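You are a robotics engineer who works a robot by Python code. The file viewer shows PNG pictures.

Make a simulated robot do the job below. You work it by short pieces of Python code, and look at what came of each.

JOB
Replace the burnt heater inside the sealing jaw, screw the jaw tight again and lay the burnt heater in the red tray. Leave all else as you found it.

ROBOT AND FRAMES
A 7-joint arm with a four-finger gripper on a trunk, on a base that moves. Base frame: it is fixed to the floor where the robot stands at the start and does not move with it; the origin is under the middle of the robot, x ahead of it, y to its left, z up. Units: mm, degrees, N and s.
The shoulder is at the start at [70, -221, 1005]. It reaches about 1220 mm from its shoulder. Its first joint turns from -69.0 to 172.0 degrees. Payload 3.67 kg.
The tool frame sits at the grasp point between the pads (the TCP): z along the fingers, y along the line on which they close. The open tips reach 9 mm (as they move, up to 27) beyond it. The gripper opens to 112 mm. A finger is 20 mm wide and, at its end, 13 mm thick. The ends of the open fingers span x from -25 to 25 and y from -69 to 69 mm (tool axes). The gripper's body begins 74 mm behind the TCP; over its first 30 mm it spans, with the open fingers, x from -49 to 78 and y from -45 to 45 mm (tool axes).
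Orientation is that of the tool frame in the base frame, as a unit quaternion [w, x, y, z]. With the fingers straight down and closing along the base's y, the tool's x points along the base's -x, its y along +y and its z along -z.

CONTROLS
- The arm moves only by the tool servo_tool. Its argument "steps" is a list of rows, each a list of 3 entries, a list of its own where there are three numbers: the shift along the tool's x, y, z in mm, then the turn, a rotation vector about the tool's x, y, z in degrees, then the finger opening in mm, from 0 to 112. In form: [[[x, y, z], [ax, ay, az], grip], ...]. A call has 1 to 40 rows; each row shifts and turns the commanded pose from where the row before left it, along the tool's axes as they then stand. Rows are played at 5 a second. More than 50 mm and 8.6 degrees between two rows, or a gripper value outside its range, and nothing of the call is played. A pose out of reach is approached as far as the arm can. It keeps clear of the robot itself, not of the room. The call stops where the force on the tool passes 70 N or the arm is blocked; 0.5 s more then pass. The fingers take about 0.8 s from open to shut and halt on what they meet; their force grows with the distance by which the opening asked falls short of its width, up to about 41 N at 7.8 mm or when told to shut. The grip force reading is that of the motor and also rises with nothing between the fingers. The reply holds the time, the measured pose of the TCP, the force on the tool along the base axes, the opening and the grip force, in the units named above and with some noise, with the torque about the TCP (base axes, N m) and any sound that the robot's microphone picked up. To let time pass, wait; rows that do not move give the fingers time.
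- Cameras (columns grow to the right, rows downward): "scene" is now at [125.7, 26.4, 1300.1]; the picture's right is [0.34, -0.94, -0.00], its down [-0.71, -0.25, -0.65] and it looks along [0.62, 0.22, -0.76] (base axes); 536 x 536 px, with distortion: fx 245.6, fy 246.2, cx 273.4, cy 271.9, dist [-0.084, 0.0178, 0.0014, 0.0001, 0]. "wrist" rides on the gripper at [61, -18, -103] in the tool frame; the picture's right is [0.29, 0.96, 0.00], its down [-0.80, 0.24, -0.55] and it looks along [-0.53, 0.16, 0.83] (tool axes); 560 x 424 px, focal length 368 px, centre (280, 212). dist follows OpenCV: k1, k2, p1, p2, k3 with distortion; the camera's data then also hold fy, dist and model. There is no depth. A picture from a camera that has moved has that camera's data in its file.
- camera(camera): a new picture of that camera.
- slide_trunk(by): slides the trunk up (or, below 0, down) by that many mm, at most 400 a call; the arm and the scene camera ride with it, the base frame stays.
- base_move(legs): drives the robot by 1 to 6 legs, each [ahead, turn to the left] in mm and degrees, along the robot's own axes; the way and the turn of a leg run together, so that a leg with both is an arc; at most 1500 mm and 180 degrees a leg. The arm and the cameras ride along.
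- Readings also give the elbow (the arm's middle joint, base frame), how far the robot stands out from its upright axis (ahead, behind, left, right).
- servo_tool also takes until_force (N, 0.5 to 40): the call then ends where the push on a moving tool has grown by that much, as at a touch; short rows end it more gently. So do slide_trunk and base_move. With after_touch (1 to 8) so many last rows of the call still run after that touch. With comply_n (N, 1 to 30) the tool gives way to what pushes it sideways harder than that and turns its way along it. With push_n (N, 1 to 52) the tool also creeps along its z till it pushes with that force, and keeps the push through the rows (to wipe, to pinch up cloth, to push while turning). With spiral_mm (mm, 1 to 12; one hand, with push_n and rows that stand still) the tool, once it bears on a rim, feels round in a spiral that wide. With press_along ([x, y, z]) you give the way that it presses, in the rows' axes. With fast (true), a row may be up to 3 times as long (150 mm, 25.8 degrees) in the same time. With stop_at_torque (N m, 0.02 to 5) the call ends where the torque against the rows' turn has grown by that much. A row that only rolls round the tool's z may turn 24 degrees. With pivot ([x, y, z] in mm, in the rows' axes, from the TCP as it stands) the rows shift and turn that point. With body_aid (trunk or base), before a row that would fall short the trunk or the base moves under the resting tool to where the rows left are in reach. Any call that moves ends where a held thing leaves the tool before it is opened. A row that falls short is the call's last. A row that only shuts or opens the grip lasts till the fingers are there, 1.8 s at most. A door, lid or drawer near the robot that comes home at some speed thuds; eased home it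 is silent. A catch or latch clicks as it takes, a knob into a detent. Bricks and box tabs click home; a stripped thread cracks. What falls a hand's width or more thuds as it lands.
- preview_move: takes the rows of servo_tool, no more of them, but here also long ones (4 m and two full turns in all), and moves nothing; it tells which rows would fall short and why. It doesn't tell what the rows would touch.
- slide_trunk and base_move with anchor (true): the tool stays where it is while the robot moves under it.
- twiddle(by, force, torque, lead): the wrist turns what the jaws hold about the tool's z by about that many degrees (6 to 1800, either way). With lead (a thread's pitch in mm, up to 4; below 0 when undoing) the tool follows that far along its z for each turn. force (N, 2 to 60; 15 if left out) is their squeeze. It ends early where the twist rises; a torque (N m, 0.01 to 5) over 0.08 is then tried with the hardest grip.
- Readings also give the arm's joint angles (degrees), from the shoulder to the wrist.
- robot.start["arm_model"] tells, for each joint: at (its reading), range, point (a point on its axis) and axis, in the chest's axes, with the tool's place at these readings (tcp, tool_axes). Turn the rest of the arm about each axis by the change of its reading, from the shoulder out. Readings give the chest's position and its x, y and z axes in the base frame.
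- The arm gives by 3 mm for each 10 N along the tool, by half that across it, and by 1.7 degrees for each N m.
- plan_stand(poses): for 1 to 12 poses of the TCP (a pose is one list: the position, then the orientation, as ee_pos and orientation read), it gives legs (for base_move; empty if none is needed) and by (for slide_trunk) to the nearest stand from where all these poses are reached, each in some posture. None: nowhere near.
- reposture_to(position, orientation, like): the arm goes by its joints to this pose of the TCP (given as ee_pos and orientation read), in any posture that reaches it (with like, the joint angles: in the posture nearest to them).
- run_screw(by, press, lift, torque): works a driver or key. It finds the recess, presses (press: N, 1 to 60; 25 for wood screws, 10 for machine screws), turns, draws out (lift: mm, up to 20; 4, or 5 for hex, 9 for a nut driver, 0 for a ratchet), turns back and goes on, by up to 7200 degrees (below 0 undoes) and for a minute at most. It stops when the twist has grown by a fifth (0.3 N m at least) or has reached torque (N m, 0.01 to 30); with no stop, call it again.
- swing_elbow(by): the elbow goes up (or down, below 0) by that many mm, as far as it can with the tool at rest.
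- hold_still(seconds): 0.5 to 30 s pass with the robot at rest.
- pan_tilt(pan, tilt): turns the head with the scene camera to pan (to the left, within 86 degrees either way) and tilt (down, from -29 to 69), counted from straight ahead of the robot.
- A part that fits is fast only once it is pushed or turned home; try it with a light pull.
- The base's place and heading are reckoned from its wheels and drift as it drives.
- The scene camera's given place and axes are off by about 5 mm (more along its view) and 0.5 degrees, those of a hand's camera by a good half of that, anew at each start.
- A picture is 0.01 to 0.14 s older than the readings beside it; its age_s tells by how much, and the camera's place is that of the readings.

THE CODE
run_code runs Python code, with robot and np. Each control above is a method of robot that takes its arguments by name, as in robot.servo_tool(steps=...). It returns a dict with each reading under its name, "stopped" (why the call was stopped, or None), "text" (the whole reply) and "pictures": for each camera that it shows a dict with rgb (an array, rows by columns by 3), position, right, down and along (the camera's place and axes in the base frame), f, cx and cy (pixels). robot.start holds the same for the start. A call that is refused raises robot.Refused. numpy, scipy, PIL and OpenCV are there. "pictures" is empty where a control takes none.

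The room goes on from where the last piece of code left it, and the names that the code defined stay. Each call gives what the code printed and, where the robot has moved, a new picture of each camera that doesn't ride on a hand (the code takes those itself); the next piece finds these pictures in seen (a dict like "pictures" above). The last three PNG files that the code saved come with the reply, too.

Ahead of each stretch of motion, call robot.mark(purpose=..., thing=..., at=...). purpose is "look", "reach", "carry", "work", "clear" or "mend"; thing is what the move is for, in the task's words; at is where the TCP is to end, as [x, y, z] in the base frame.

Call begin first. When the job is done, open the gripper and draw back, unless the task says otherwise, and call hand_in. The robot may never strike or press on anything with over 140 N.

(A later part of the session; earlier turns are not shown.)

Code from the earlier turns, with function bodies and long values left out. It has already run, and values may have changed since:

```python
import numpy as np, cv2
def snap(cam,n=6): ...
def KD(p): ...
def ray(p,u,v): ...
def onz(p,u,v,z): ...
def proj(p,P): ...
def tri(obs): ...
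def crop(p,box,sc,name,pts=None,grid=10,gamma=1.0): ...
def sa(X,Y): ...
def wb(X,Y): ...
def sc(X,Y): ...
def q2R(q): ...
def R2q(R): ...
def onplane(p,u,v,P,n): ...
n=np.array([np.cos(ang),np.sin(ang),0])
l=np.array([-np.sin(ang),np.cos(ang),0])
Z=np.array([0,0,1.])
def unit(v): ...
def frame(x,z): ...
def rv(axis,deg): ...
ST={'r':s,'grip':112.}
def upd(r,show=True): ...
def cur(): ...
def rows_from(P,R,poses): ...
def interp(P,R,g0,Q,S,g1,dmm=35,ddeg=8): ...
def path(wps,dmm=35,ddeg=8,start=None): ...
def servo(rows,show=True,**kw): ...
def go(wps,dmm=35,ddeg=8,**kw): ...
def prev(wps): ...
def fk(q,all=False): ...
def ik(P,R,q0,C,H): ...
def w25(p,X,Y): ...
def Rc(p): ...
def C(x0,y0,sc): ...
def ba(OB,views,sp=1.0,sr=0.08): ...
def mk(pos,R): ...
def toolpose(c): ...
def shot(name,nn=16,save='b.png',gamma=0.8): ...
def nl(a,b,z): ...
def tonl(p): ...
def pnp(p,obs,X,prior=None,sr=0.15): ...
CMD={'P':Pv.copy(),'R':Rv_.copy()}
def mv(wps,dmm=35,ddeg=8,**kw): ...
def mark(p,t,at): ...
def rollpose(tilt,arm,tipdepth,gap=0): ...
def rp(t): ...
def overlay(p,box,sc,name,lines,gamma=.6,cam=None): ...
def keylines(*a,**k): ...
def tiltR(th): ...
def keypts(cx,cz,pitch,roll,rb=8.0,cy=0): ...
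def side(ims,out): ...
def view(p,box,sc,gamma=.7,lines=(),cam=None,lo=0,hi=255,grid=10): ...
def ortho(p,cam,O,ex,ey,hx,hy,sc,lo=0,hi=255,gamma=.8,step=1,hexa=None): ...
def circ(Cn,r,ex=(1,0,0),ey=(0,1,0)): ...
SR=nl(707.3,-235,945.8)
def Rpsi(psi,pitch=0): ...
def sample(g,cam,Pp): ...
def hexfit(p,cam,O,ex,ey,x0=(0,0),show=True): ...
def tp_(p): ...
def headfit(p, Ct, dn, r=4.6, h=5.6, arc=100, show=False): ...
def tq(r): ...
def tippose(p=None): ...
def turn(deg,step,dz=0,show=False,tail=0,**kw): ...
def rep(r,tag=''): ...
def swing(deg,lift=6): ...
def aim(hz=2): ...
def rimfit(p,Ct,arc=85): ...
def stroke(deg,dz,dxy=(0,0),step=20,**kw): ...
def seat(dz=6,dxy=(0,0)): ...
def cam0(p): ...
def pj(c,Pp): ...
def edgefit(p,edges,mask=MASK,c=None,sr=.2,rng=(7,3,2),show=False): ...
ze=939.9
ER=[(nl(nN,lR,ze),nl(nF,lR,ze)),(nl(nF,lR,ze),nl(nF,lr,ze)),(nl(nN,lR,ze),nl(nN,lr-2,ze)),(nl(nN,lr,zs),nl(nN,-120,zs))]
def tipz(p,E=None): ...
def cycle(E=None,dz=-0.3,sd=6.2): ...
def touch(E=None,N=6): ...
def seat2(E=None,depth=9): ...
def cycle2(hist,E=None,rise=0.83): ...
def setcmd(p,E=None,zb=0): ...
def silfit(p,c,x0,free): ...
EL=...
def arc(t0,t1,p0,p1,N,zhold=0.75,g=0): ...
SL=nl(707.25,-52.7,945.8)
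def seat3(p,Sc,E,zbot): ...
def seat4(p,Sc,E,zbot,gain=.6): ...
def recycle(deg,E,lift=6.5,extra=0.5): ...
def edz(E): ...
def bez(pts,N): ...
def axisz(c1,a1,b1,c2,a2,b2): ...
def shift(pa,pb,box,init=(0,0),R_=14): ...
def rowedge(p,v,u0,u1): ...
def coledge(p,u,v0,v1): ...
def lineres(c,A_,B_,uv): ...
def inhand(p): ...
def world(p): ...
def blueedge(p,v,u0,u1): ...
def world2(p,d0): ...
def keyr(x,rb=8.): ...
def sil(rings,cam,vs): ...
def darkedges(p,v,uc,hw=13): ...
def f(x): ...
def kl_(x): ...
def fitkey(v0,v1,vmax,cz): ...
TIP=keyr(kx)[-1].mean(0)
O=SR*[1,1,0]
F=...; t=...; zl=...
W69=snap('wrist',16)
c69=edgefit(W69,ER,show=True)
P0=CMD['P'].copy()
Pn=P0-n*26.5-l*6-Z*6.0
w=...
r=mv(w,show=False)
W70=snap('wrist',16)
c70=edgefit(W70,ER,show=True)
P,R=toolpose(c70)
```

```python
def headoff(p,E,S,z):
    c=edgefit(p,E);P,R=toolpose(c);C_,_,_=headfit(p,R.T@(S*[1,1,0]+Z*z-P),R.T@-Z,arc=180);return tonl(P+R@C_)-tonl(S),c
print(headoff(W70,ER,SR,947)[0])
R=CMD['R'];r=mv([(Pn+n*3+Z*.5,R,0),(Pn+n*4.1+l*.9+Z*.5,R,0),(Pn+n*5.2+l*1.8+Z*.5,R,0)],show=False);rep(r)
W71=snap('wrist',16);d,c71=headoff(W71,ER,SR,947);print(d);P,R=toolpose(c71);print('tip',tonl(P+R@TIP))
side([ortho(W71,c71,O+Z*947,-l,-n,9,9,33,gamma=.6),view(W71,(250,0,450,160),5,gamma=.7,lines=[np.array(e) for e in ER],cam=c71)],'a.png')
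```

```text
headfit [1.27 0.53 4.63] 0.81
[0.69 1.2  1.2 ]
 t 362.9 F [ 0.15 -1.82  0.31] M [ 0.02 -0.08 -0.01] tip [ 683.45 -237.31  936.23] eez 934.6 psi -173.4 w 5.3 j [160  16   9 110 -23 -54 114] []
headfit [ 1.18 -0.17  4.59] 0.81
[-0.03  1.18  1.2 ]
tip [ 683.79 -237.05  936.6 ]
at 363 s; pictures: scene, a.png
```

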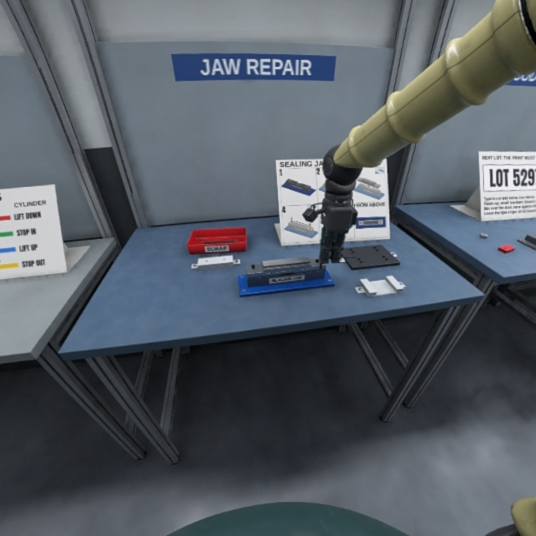

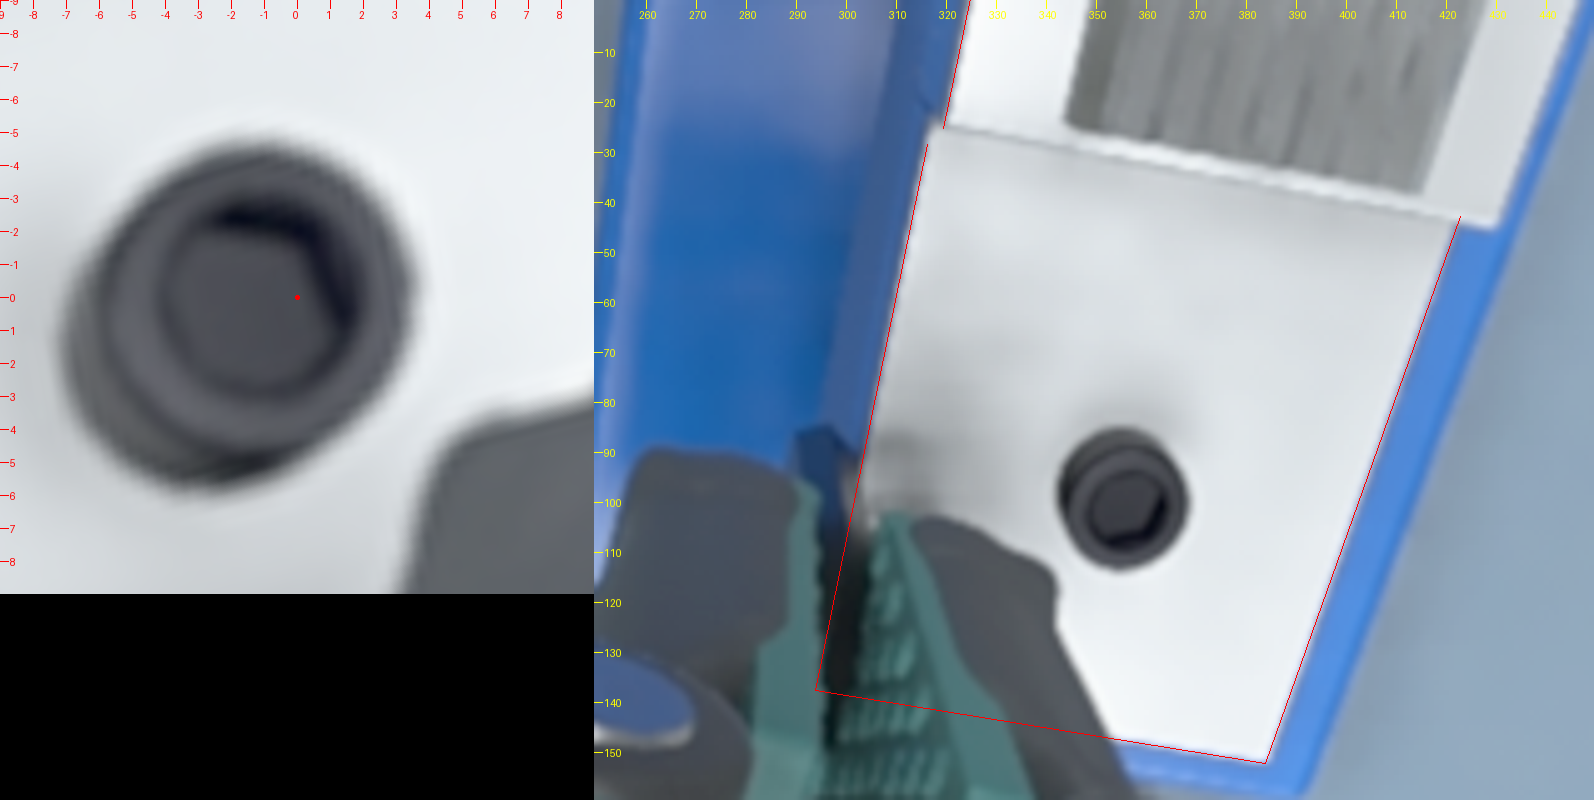

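```python
Pc=CMD['P'].copy();R=CMD['R'];T=lambda a,b:(Pc+n*(a-685)+l*(b+237.2),R,0)
mark('work','upper half of the sealing jaw',T(706,-256.5)[0])
r=mv([T(682,-246),T(682,-257),T(691,-262.5),T(701,-262),T(706,-260.5)],show=False);rep(r)
W72=snap('wrist',12);d,c72=headoff(W72,ER,SR,947);P,R_=toolpose(c72);t=tonl(P+R_@TIP);print(d,'tip',t);edgefit(W72,ER,show=True)
side([ortho(W72,c72,O+Z*947,-l,-n,9,9,33,gamma=.6),view(W72,(200,0,400,160),5,gamma=.7,lines=[np.array(e) for e in ER],cam=c72)],'a.png')
```

```text
t 364.3 F [-0.14 -0.24 -0.6 ] M [-0.02 -0.02  0.02] tip [ 705.85 -261.9   935.79] eez 934.6 psi -173.2 w 5.3 j [158  18   8 106 -24 -55 112] []
headfit [ 1.17 -0.15  4.63] 0.96
[-0.01  1.18  1.21] tip [ 706.09 -261.73  937.85]
edgefit [ 0.32  0.37  2.06  0.02 -0.03 -0.39] 50 {0: (18, -0.01), 1: (18, -0.04), 2: (14, 0.09)}
at 364 s; pictures: scene, a.png
```

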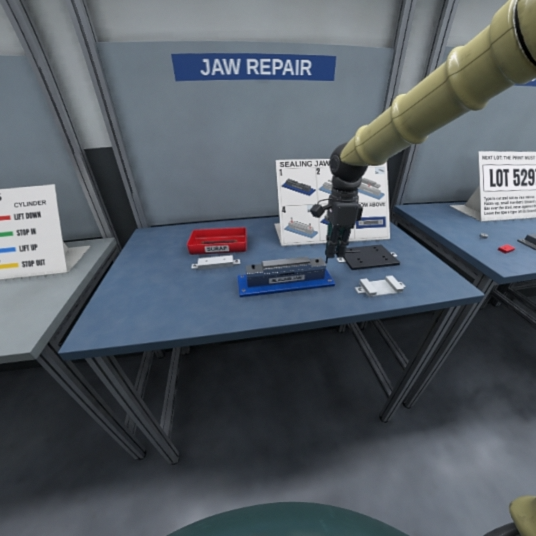

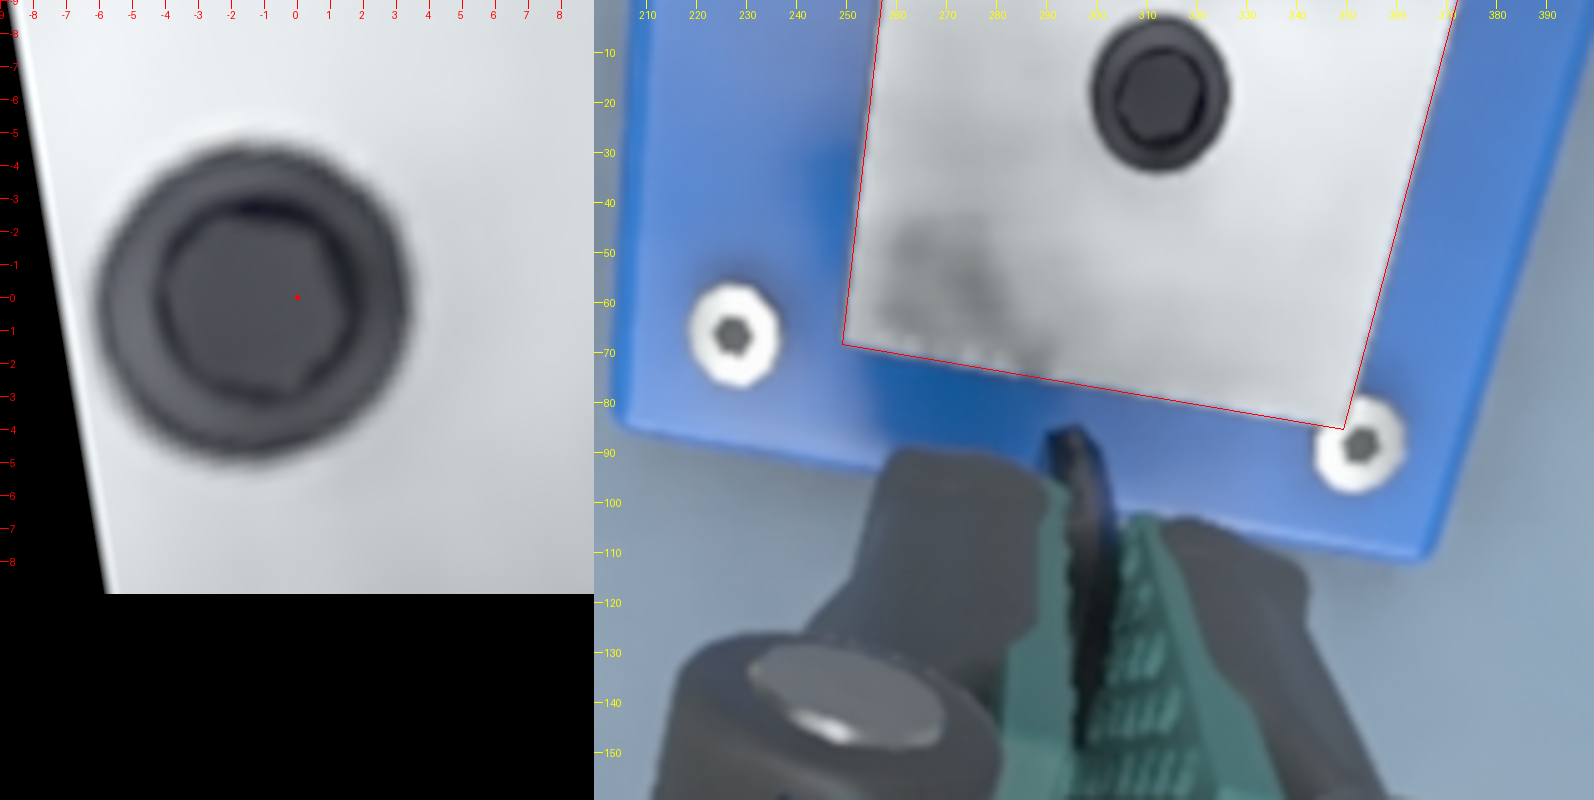

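```python
Pc=CMD['P'].copy()
r=mv([(Pc+l*3.4+n*.5-Z*.5,R,0),(Pc+l*4.8+n*.5-Z*.5,R,0),(Pc+l*6.2+n*.5-Z*.5,R,0)],show=False);rep(r)
W73=snap('wrist',12);d,c73=headoff(W73,ER,SR,947);P,R_=toolpose(c73);t=tonl(P+R_@TIP);print(d,'tip',t);edgefit(W73,ER,show=True)
side([ortho(W73,c73,O+Z*947,-l,-n,9,9,33,gamma=.6),view(W73,(200,0,400,160),5,gamma=.7,lines=[np.array(e) for e in ER],cam=c73)],'a.png')
```

```text
t 365.0 F [-4.51  1.14 -1.5 ] M [0.01 0.06 0.01] tip [ 707.99 -258.38  934.99] eez 933.6 psi -173.2 w 5.3 j [158  17   8 106 -23 -55 112] []
headfit [ 0.99 -0.05  4.62] 0.92
[0.07 0.99 1.2 ] tip [ 706.89 -257.34  937.14]
edgefit [-1.13  0.72  2.16  0.02  0.   -0.43] 48 {0: (12, -0.09), 1: (20, -0.03), 2: (16, -0.0)}
at 365 s; pictures: scene, a.png
```

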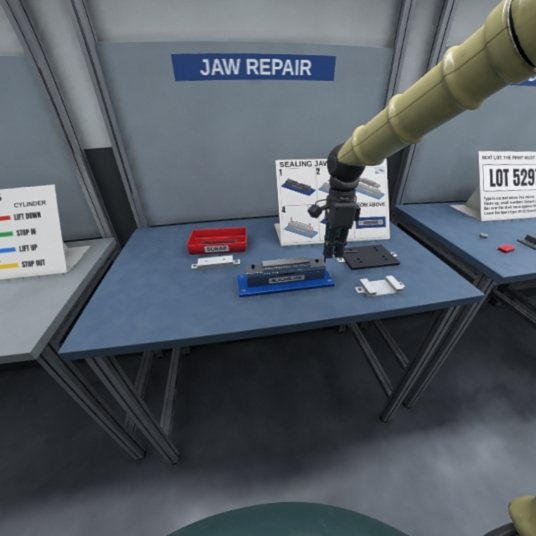

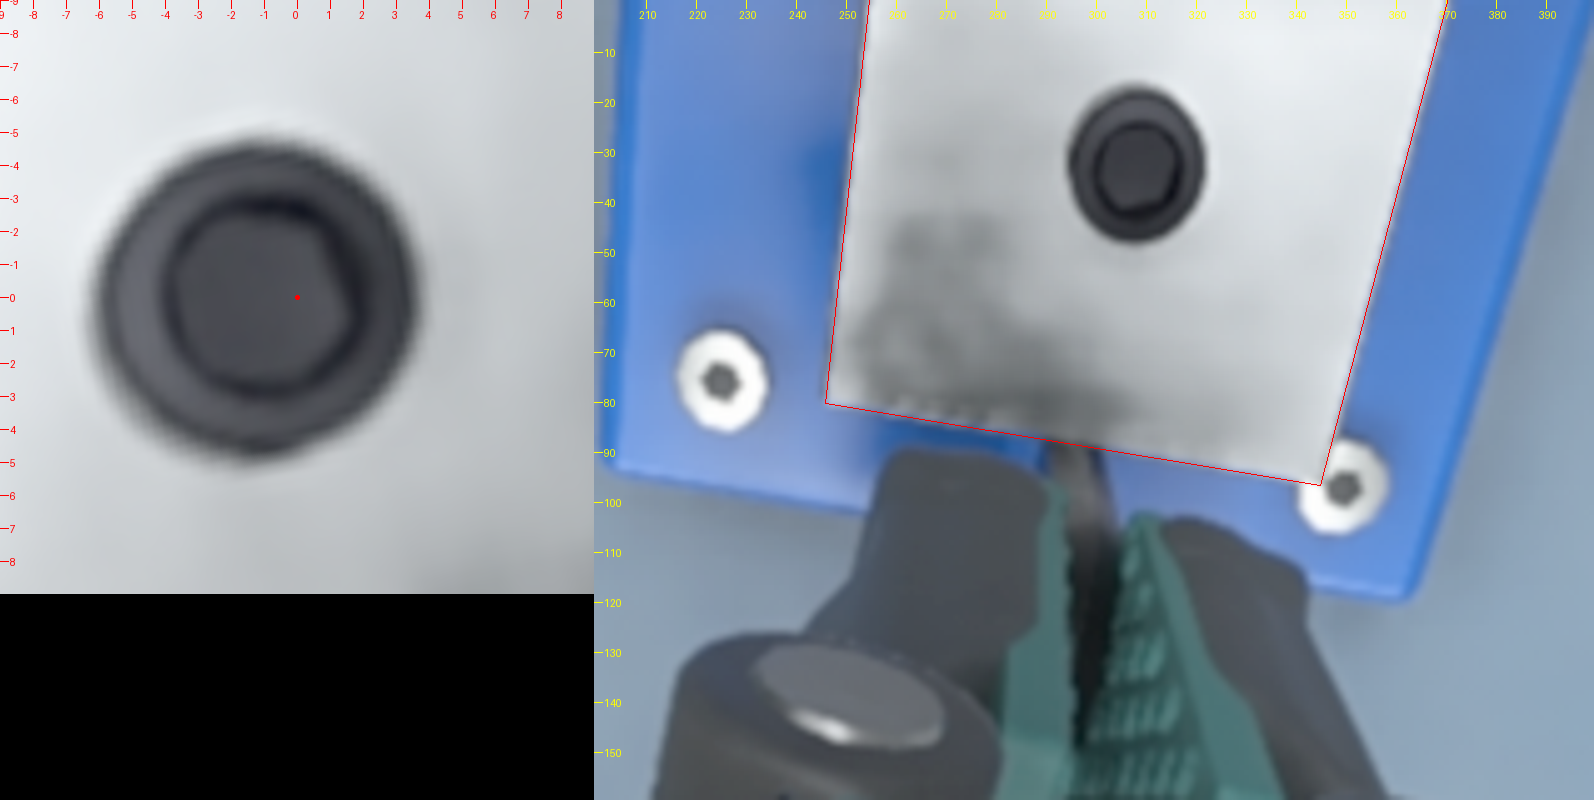

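```python
Pc=CMD['P'].copy()
r=mv([(Pc+l*1.1,R,0)],show=False);rep(r)
W74=snap('wrist',12);d,c74=headoff(W74,ER,SR,947);P,R_=toolpose(c74);t=tonl(P+R_@TIP);print(d,'tip',t);edgefit(W74,ER,show=True)
print([(tonl(a),tonl(b)) for a,b in EL])
if abs(d[1])<0.6:
    CMD['P']=P-Z*2+l*1.2;CMD['R']=tp_(W74)[1];R=CMD['R'];t0=CMD['P']+R@TIP
    Re=Rpsi(-85);te=SL+Z*12-Re[:,0]*11
    mark('carry','hex key',te-Re@TIP)
    w=[(CMD['P']-l*3+Z*2,R,0),(CMD['P']-l*3+Z*14,R,0)]
    pts=bez([t0-l*3+Z*14,t0+Z*50,nl(703,-140,975),te+Z*22-l*10,te],15)
    for i,p in enumerate(pts):
        u=min(1,(i+1)/14);Rr=Rpsi(187-272*u);w.append((p-Rr@TIP,Rr,0))
    print(np.round([tonl(p) for p in pts]))
    r=mv(w,dmm=60,ddeg=20,fast=True)
    W75=shot('W75',20,save='a.png')
    c75=edgefit(W75,EL,show=True);P,R=toolpose(c75);print('tip',tonl(P+R@TIP));print(headoff(W75,EL,SL,950.3)[0])
    side([ortho(W75,c75,SL+Z*4.5,R[:,1],-R[:,0],7,7,55,lo=15,hi=90,gamma=1),view(W75,(200,0,400,160),5,gamma=.7,lines=[np.array(e) for e in EL],cam=c75)],'b.png')
```

```text
t 365.7 F [-3.79  0.28 -0.79] M [-0.04  0.04  0.01] tip [ 705.67 -256.1   934.53] eez 933.1 psi -173.3 w 5.3 j [158  17   8 107 -23 -55 112] []
headfit [-0.83  0.43  4.61] 0.89
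[ 0.32 -0.87  1.2 ] tip [ 706.87 -257.35  936.88]
edgefit [ 1.6  -0.57  2.32 -0.01 -0.05 -0.28] 48 {0: (12, 0.0), 1: (20, -0.01), 2: (16, 0.07)}
[(array([687.2, -32.7, 939.9]), array([727.3, -32.7, 939.9])), (array([727.3, -32.7, 939.9]), array([727.3, -75.2, 939.9])), (array([687.2, -32.7, 939.9]), array([687.2, -75.2, 939.9])), (array([687.2, -77.2, 947.6]), array([ 687.2, -170. ,  947.6]))]
at 366 s; pictures: scene
```

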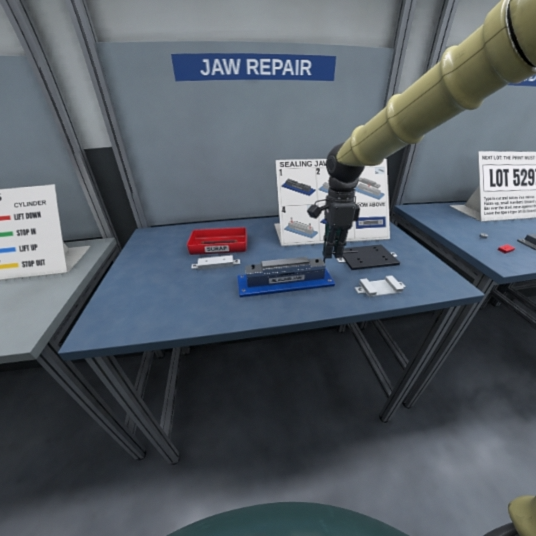

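```python
CMD['P']=P-Z*2+l*0.9;CMD['R']=tp_(W74)[1];R=CMD['R'];t0=CMD['P']+R@TIP
Re=Rpsi(-85);te=SL+Z*13-Re[:,0]*11
mark('carry','hex key',te-Re@TIP)
w=[(CMD['P']-l*3.5+Z*2,R,0),(CMD['P']-l*3.5+Z*14,R,0)]
pts=bez([t0-l*3.5+Z*14,t0+Z*50,nl(703,-140,975),te+Z*22-l*10,te],15)
for i,p in enumerate(pts):
    u=min(1,(i+1)/14);Rr=Rpsi(187-272*u);w.append((p-Rr@TIP,Rr,0))
print(np.round([tonl(p) for p in pts]))
r=mv(w,dmm=60,ddeg=20,fast=True)
W75=shot('W75',20,save='a.png')
c75=edgefit(W75,EL,show=True);P,R=toolpose(c75);print('tip',tonl(P+R@TIP));print(headoff(W75,EL,SL,950.3)[0])
side([ortho(W75,c75,SL+Z*4.5,R[:,1],-R[:,0],7,7,55,lo=15,hi=90,gamma=1),view(W75,(200,0,400,160),5,gamma=.7,lines=[np.array(e) for e in EL],cam=c75)],'b.png')
```

```text
[[ 707. -258.  954.]
 [ 707. -254.  960.]
 [ 706. -245.  965.]
 [ 706. -231.  969.]
 [ 705. -212.  973.]
 [ 704. -190.  975.]
 [ 703. -164.  976.]
 [ 701. -139.  976.]
 [ 700. -115.  975.]
 [ 699.  -94.  974.]
 [ 698.  -78.  972.]
 [ 697.  -66.  969.]
 [ 697.  -58.  965.]
 [ 696.  -54.  962.]
 [ 696.  -52.  959.]]
{'t': 369.5, 'ee_pos': [650.5, 196.7, 1006.6], 'orientation': [-0.001, 0.991, 0.137, -0.003], 'wrist_force': [0.3, 0.5, 0.4], 'moment': [0.06, -0.01, -0.02], 'width': 5.3, 'grip_force': 39.2, 'joint angles': [126.4, 32.8, 70.1, 105.9, -60.4, -83.7, -108.5], 'stopped': None}
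   >> ["joints allow a turn about the tool's z of: [340.0, -70.0]"]
W75 cam in tool [  60.15  -18.91 -102.79]
edgefit [ 0.49  1.12  2.06  0.   -0.02 -0.19] 105 {0: (24, 0.02), 1: (23, 0.0), 3: (58, -0.02)}
tip [699.24 -49.24 961.66]
headfit [1.11 1.08 4.63] 0.67
[ 1.01 -1.17  4.51]
at 369 s; pictures: scene, a.png, b.png
```

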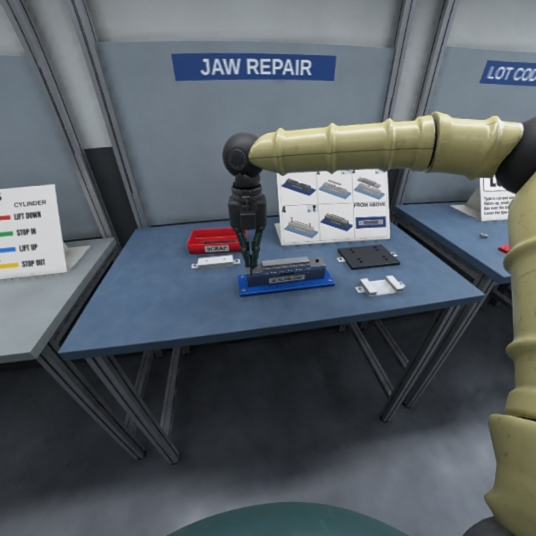

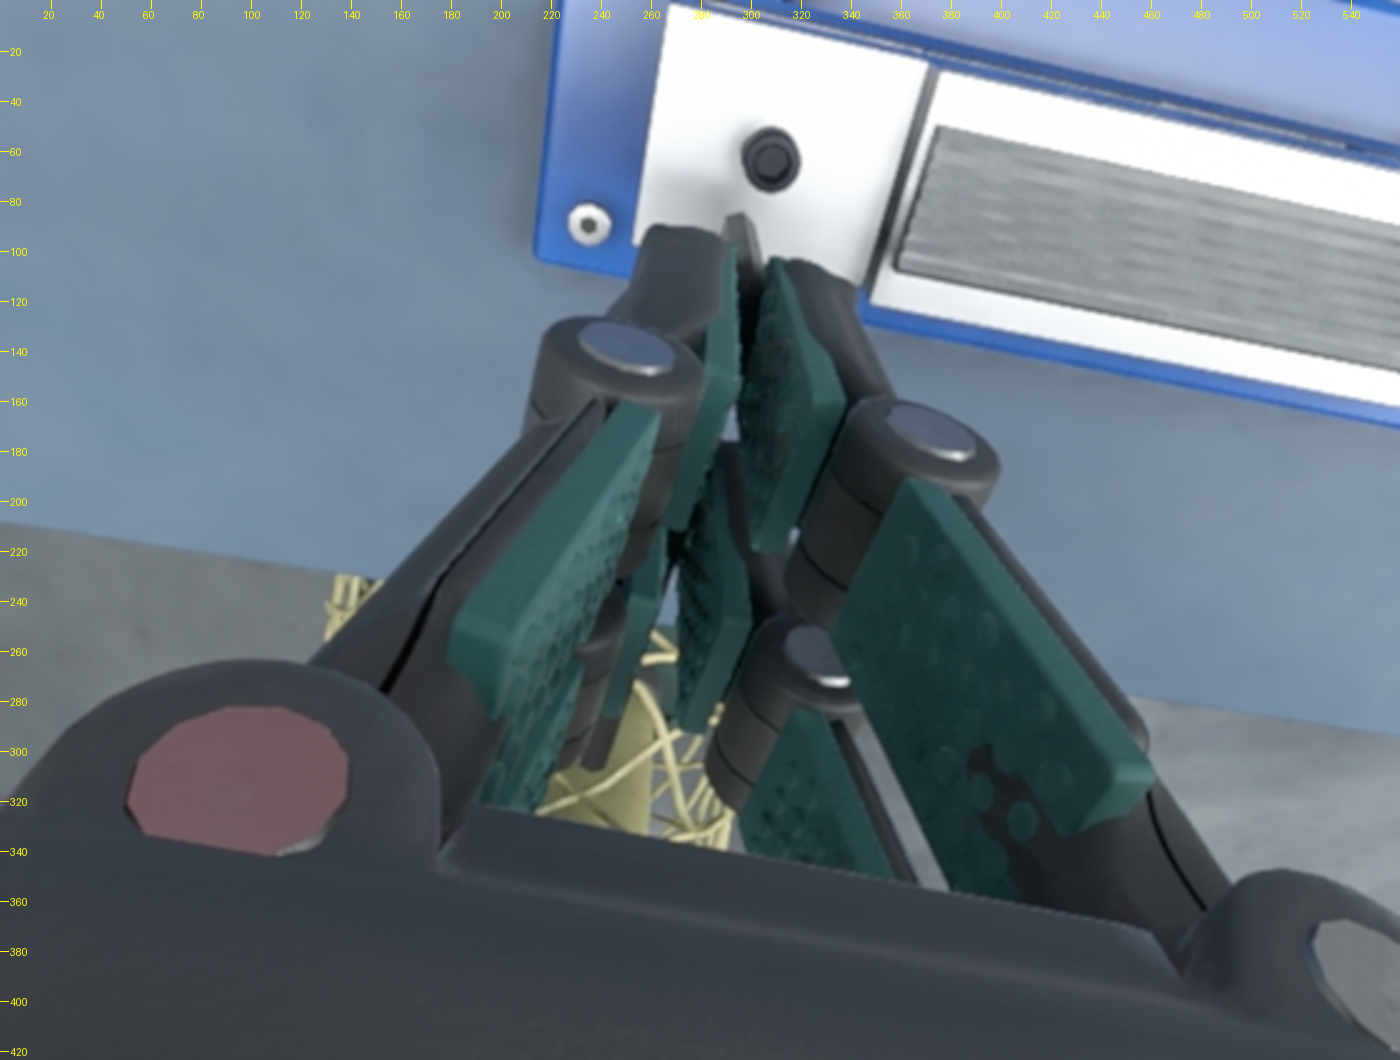

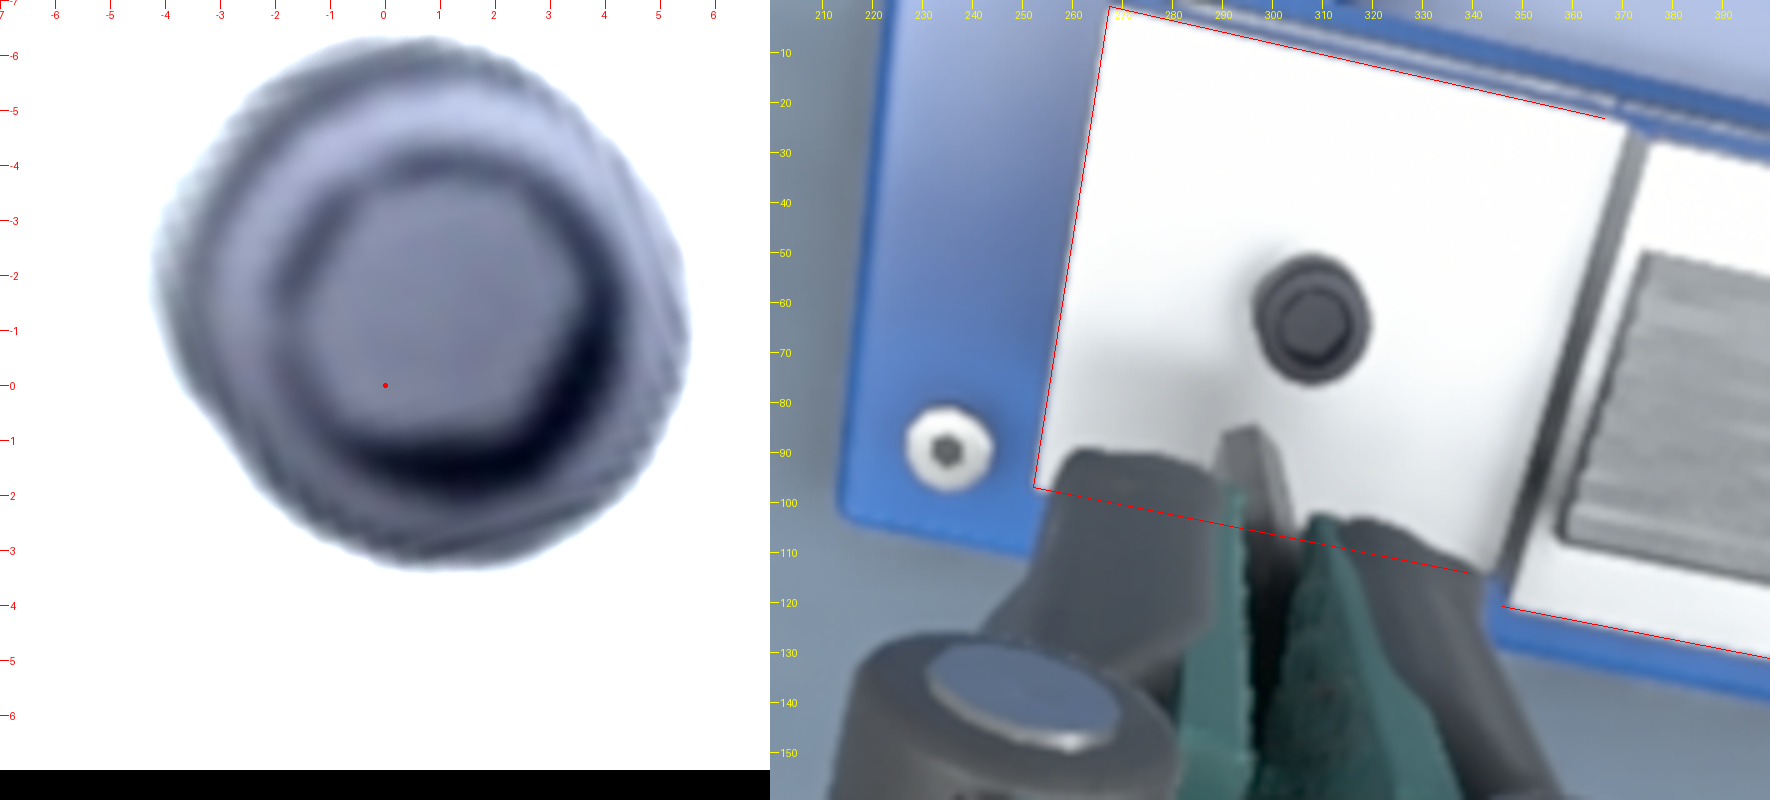

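```python
P,R=toolpose(c75);t=P+R@TIP;R=CMD['R'];Pc=CMD['P'].copy();T=lambda a,b,z:(Pc+nl(a,b,z)-t,R,0)
mark('work','upper half of the sealing jaw',T(705,-31,937.5)[0])
r=mv([T(700,-40,959),T(702,-30,953),T(703,-26,945),T(704,-26.5,938.5),T(704.5,-28.5,937.5)],show=False);rep(r)
for i in range(6):
    p=snap('wrist',10);d,c=headoff(p,EL,SL,950.3);P,R_=toolpose(c);tt=tonl(P+R_@TIP);print('   off',d,'tip',tt)
    if i==0: d0=d.copy();edgefit(p,EL,show=True)
    moved=d[1]-d0[1]
    if moved>0.55: break
    gap=max(0,tt[1]+30.3)
    if gap>5: break
    s=gap+0.9 if i==0 else 0.45
    r=mv([(CMD['P']-l*s+n*0.2,R,0)],show=False);F,M=rep(r,'push %.2f'%s)
    if np.hypot(*F[:2])>9: break
W76=p;c76=c
side([ortho(p,c,SL+Z*4.5,-l,-n,9,9,33,gamma=.6),view(p,(250,0,450,160),5,gamma=.7,lines=[np.array(e) for e in EL],cam=c)],'a.png')
```

```text
t 370.7 F [-0.61  0.35  0.2 ] M [ 0.04  0.03 -0.01] tip [703.61 -30.25 935.22] eez 934.4 psi -84.7 w 5.3 j [ 125   30   69  105  -61  -81 -107] []
headfit [1.25 1.01 4.62] 0.68
   off [ 1.15 -1.12  4.5 ] tip [705.3  -28.72 936.58]
edgefit [ 1.02  1.95  1.38 -0.01 -0.04 -0.17] 90 {0: (8, 0.0), 1: (26, 0.01), 2: (8, 0.09), 3: (48, -0.02)}
push 2.48 t 371.1 F [ 0.53 -3.69  0.31] M [-0.05 -0.07 -0.02] tip [705.   -31.24 935.2 ] eez 932.9 psi -84.8 w 5.3 j [ 125   31   69  106  -61  -81 -108] []
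headfit [1.24 1.04 4.64] 0.67
   off [ 1.14 -1.16  4.49] tip [705.18 -29.42 936.52]
push 0.45 t 371.7 F [-0.3  -2.58  0.41] M [ 0.03 -0.04  0.01] tip [705.07 -31.41 935.74] eez 932.7 psi -84.9 w 5.3 j [ 124   31   70  106  -62  -82 -107] []
headfit [1.17 0.84 4.63] 0.7
   off [ 1.09 -0.95  4.5 ] tip [705.1  -29.43 936.93]
push 0.45 t 371.9 F [-0.51 -2.95  0.32] M [ 0.03  0.01 -0.01] tip [704.7  -31.55 935.29] eez 932.7 psi -84.9 w 5.3 j [ 124   31   70  106  -62  -82 -107] []
headfit [1.16 0.65 4.68] 0.72
   off [ 1.09 -0.76  4.5 ] tip [705.3  -29.43 936.99]
push 0.45 t 372.3 F [ 1.01 -5.01  0.83] M [-0.05  0.    0.02] tip [704.47 -32.13 935.82] eez 933.2 psi -85.0 w 5.3 j [ 124   31   70  106  -62  -82 -108] []
headfit [1.17 0.21 4.63] 0.74
   off [ 1.14 -0.31  4.49] tip [705.29 -29.43 937.17]
at 372 s; pictures: scene, a.png
```

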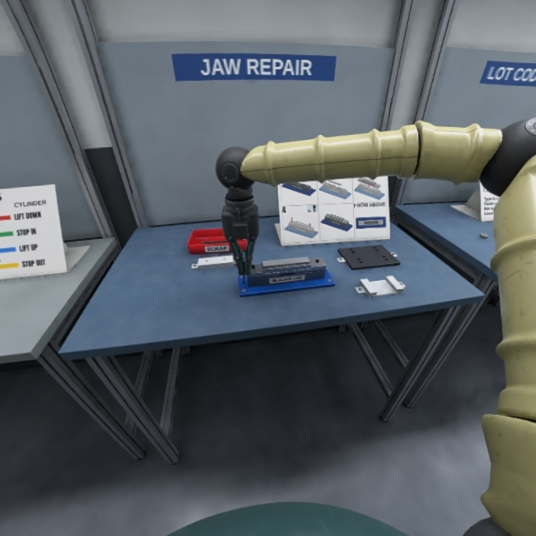

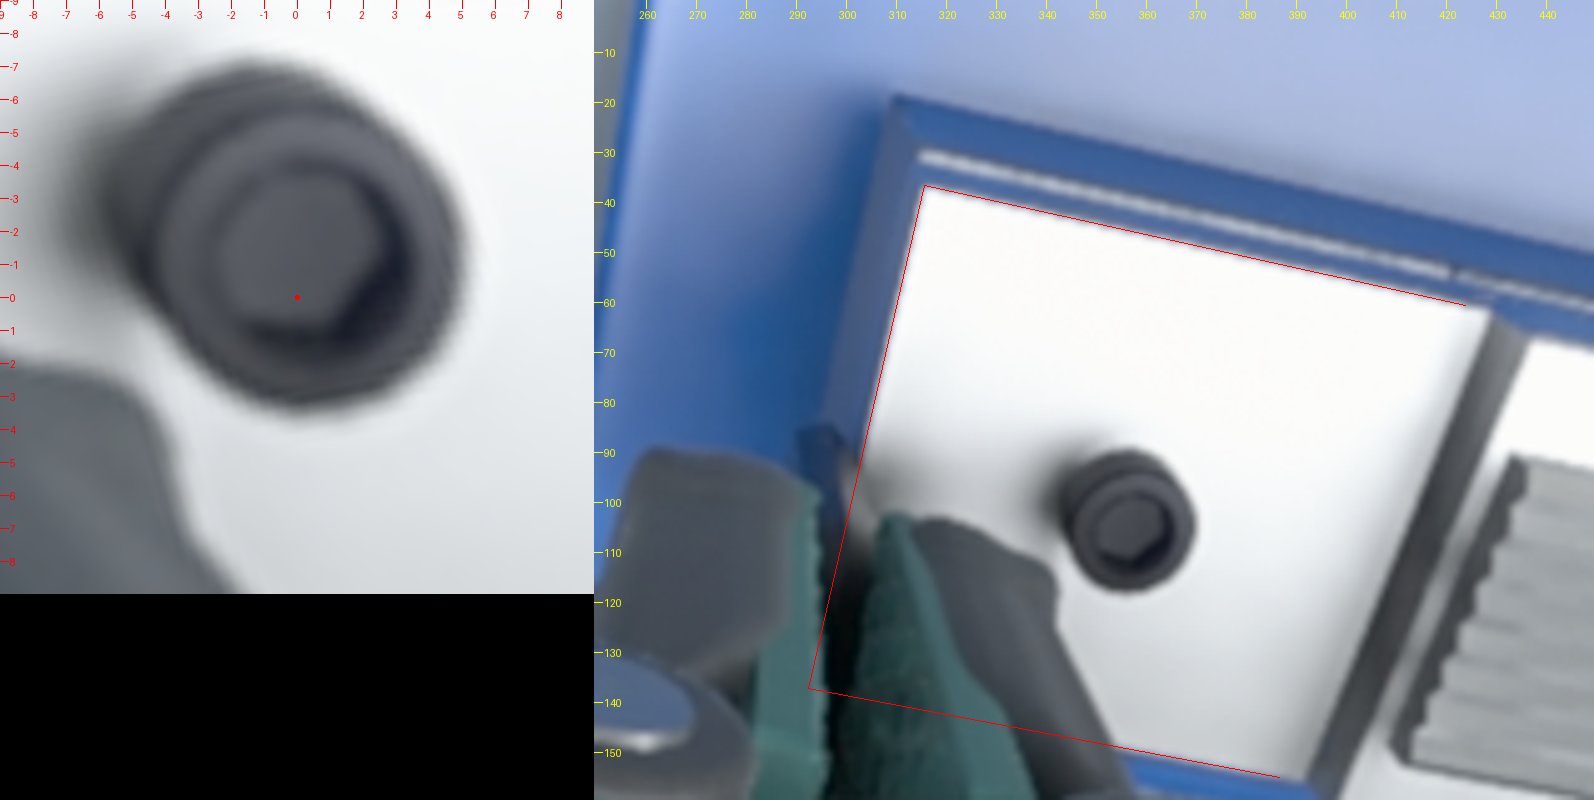

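```python
Pc=CMD['P'].copy();t=nl(705.3,-30.5,937.2);T=lambda a,b,z:(Pc+nl(a,b,z)-t,R,0)
mark('work','upper half of the sealing jaw',T(685.5,-64,937.5)[0])
r=mv([T(695,-25.5,937.5),T(682,-26.5,937.5),T(679,-40,937.5),T(680,-56,937.5),T(682.5,-64,937.5)],show=False);rep(r)
for i in range(6):
    p=snap('wrist',10);d,c=headoff(p,EL,SL,950.3);P,R_=toolpose(c);tt=tonl(P+R_@TIP);print('   off',d,'tip',tt)
    if i==0: d0=d.copy();edgefit(p,EL,show=True)
    moved=d0[0]-d[0]
    if moved>0.5 or abs(d0[0]-1.1)>.6: break
    gap=max(0,684.7-tt[0])
    if gap>6: break
    s=gap+0.7 if i==0 else gap+0.45
    r=mv([(CMD['P']+n*s,R,0)],show=False);F,M=rep(r,'push %.2f'%s)
    if np.hypot(*F[:2])>9: break
W77=p;c77=c
side([ortho(p,c,SL+Z*4.5,-l,-n,9,9,33,gamma=.6),view(p,(180,0,400,160),5,gamma=.7,lines=[np.array(e) for e in EL],cam=c)],'a.png')
```

```text
t 373.8 F [ 0.88 -0.17  0.3 ] M [ 0.01 -0.04  0.02] tip [681.13 -66.61 934.36] eez 934.5 psi -84.8 w 5.3 j [ 126   35   69  110  -62  -82 -107] []
headfit [0.73 0.04 4.62] 0.9
   off [ 0.73 -0.11  4.51] tip [681.68 -64.09 934.94]
edgefit [-0.34  2.3   0.62  0.02 -0.04 -0.33] 89 {0: (12, 0.01), 2: (18, 0.1), 3: (59, -0.02)}
push 3.72 t 374.3 F [-3.73 -0.42 -0.57] M [0.01 0.03 0.  ] tip [683.02 -66.29 935.15] eez 932.7 psi -84.8 w 5.3 j [ 126   35   69  110  -62  -82 -108] []
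headfit [0.43 0.08 4.61] 0.91
   off [ 0.41 -0.12  4.51] tip [683.99 -64.8  935.43]
push 1.16 t 374.8 F [-3.3   0.32  0.92] M [ 0.01  0.05 -0.  ] tip [686.77 -66.53 936.18] eez 934.3 psi -84.7 w 5.3 j [ 126   35   69  109  -62  -82 -108] []
headfit [-1.2   0.55  4.64] 0.79
   off [-1.24 -0.45  4.5 ] tip [684.23 -65.03 936.68]
at 375 s; pictures: scene, a.png
```

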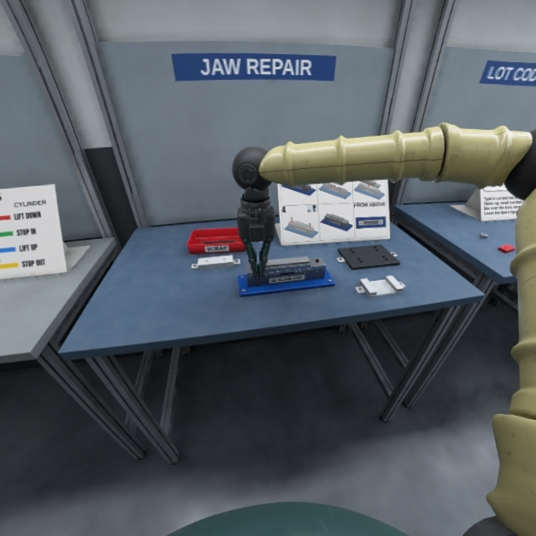

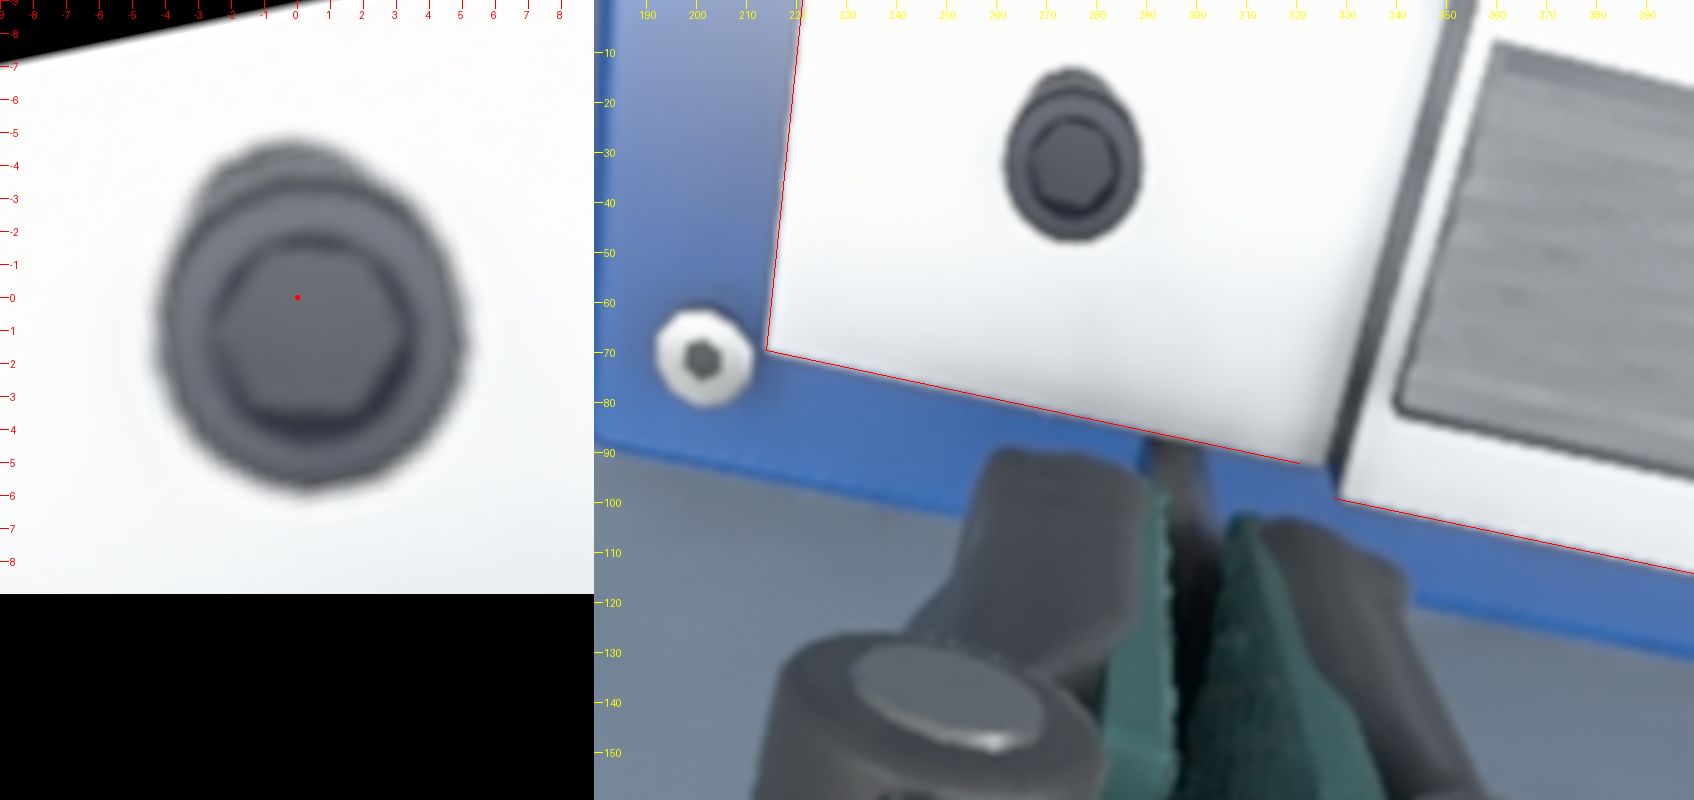

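```python
Pc=CMD['P'].copy();t=nl(686.2,-65,936.7);T=lambda a,b,z:(Pc+nl(a,b,z)-t,R,0)
mark('mend','upper half of the sealing jaw',T(730,-66,938.5)[0])
r=mv([T(682,-66,941),T(684,-67,953),T(700,-67,958),T(720,-67,957),T(734,-66,951),T(735.5,-65,943),T(733.5,-65,938.5)],show=False);rep(r)
W78=p=snap('wrist',12);c=edgefit(p,EL,show=True);P,R_=toolpose(c);tt=tonl(P+R_@TIP);print('tip',tt)
side([view(p,(130,0,500,260),4,gamma=.7,lines=[np.array(e) for e in EL],cam=c)],'a.png')
```

```text
t 376.6 F [ 0.6  -0.66 -0.1 ] M [0.02 0.   0.05] tip [732.76 -67.05 936.47] eez 935.9 psi -84.8 w 5.3 j [ 124   33   68  103  -62  -83 -112] []
edgefit [-0.97  1.72  0.72  0.04  0.03  0.07] 52 {0: (19, 0.0), 1: (10, -0.0), 3: (23, 0.03)}
tip [732.45 -65.01 937.18]
at 377 s; pictures: scene, a.png
```

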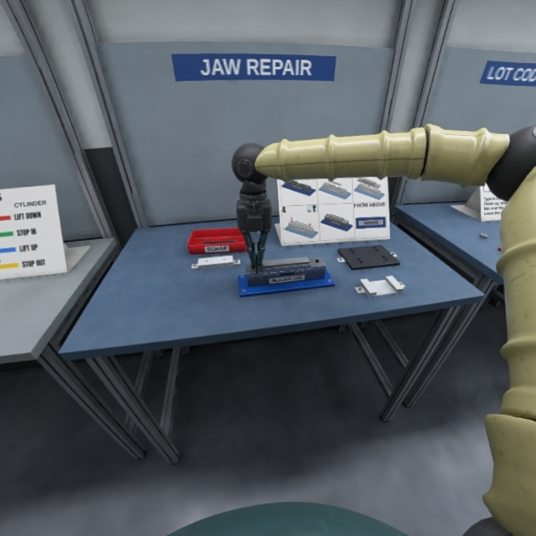

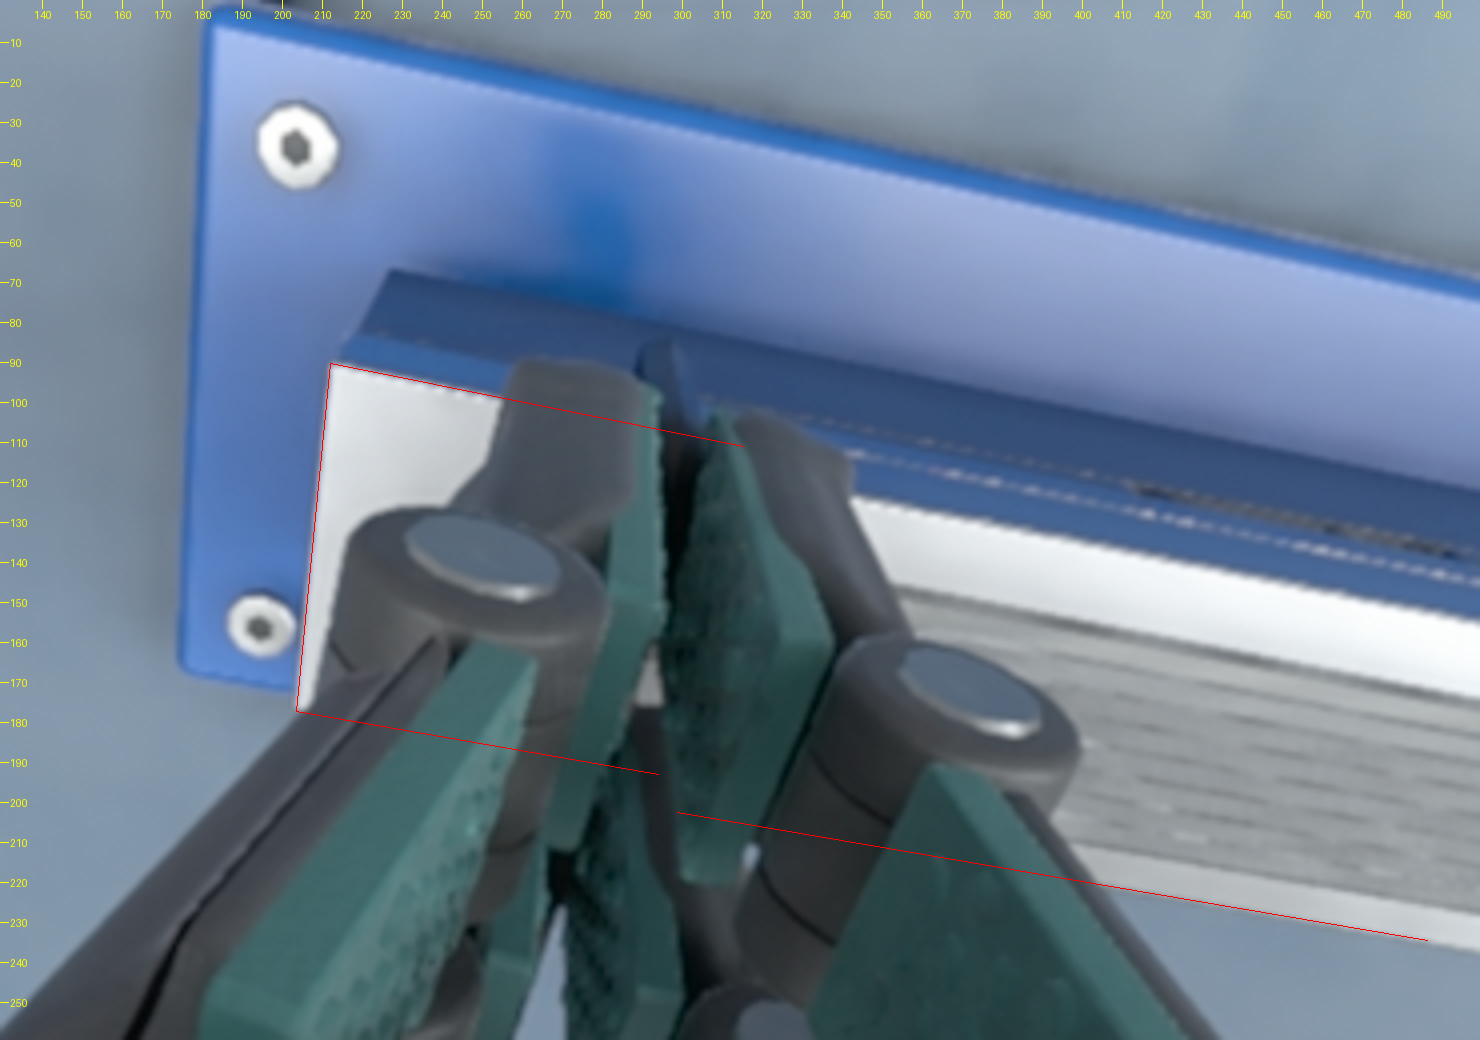

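```python
c78=c
def rel(p):
    s1=shift(W78,p,(190,22,218,50),R_=9)[0];s2=shift(W78,p,(203,84,228,104),init=np.round(s1*1.2),R_=4)[0]
    a=onz(c78,*(np.array([203.5,36.3])+s1),890)-onz(c78,203.5,36.3,890);b=onz(c78,*(np.array([214,91])+s2),ze)-onz(c78,214,91,ze)
    return tonl(b-a),tonl(-a)
for i in range(7):
    s=2.4 if i==0 else 0.4
    r=mv([(CMD['P']-n*s,R,0)],show=False);F,M=rep(r,'push %.2f'%s)
    p=snap('wrist',8);d,h=rel(p);print('   half moved',d,'hand',h)
    if d[0]<-0.55 or np.hypot(*F[:2])>9: break
W79=p
side([view(W78,(180,10,300,130),6,gamma=.7),view(p,(180,10,300,130),6,gamma=.7)],'a.png')
```

```text
push 2.40 t 377.1 F [ 0.07  0.12 -0.5 ] M [ 0.   -0.04 -0.01] tip [731.5  -67.28 937.05] eez 935.4 psi -84.8 w 5.3 j [ 124   33   68  103  -62  -83 -112] []
   half moved [-0.14  0.04  0.  ] hand [-2.15 -0.14 -0.  ]
push 0.40 t 377.5 F [ 2.27 -1.02  0.59] M [0.01 0.   0.03] tip [731.33 -67.52 937.48] eez 935.8 psi -84.8 w 5.3 j [ 124   33   68  103  -62  -83 -112] []
   half moved [-0.15  0.05  0.  ] hand [-2.37 -0.25 -0.  ]
push 0.40 t 377.8 F [ 2.2  -0.42 -0.21] M [ 0.02 -0.03  0.02] tip [730.53 -67.46 936.35] eez 935.9 psi -84.8 w 5.3 j [ 124   33   68  103  -62  -83 -112] []
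   half moved [-0.17  0.07  0.  ] hand [-2.44 -0.23 -0.  ]
push 0.40 t 378.1 F [ 1.83 -1.36 -0.9 ] M [-0.05 -0.08  0.01] tip [730.25 -67.47 936.3 ] eez 935.9 psi -84.8 w 5.3 j [ 124   33   68  103  -62  -83 -112] []
   half moved [-0.5   0.14  0.  ] hand [-2.66 -0.26 -0.  ]
push 0.40 t 378.6 F [ 3.15 -1.61 -0.5 ] M [-0.05 -0.06  0.02] tip [730.15 -66.44 935.67] eez 935.4 psi -84.7 w 5.3 j [ 124   33   68  103  -62  -83 -112] []
   half moved [-0.87  0.18  0.  ] hand [-2.92 -0.38 -0.  ]
at 379 s; pictures: scene, a.png
```

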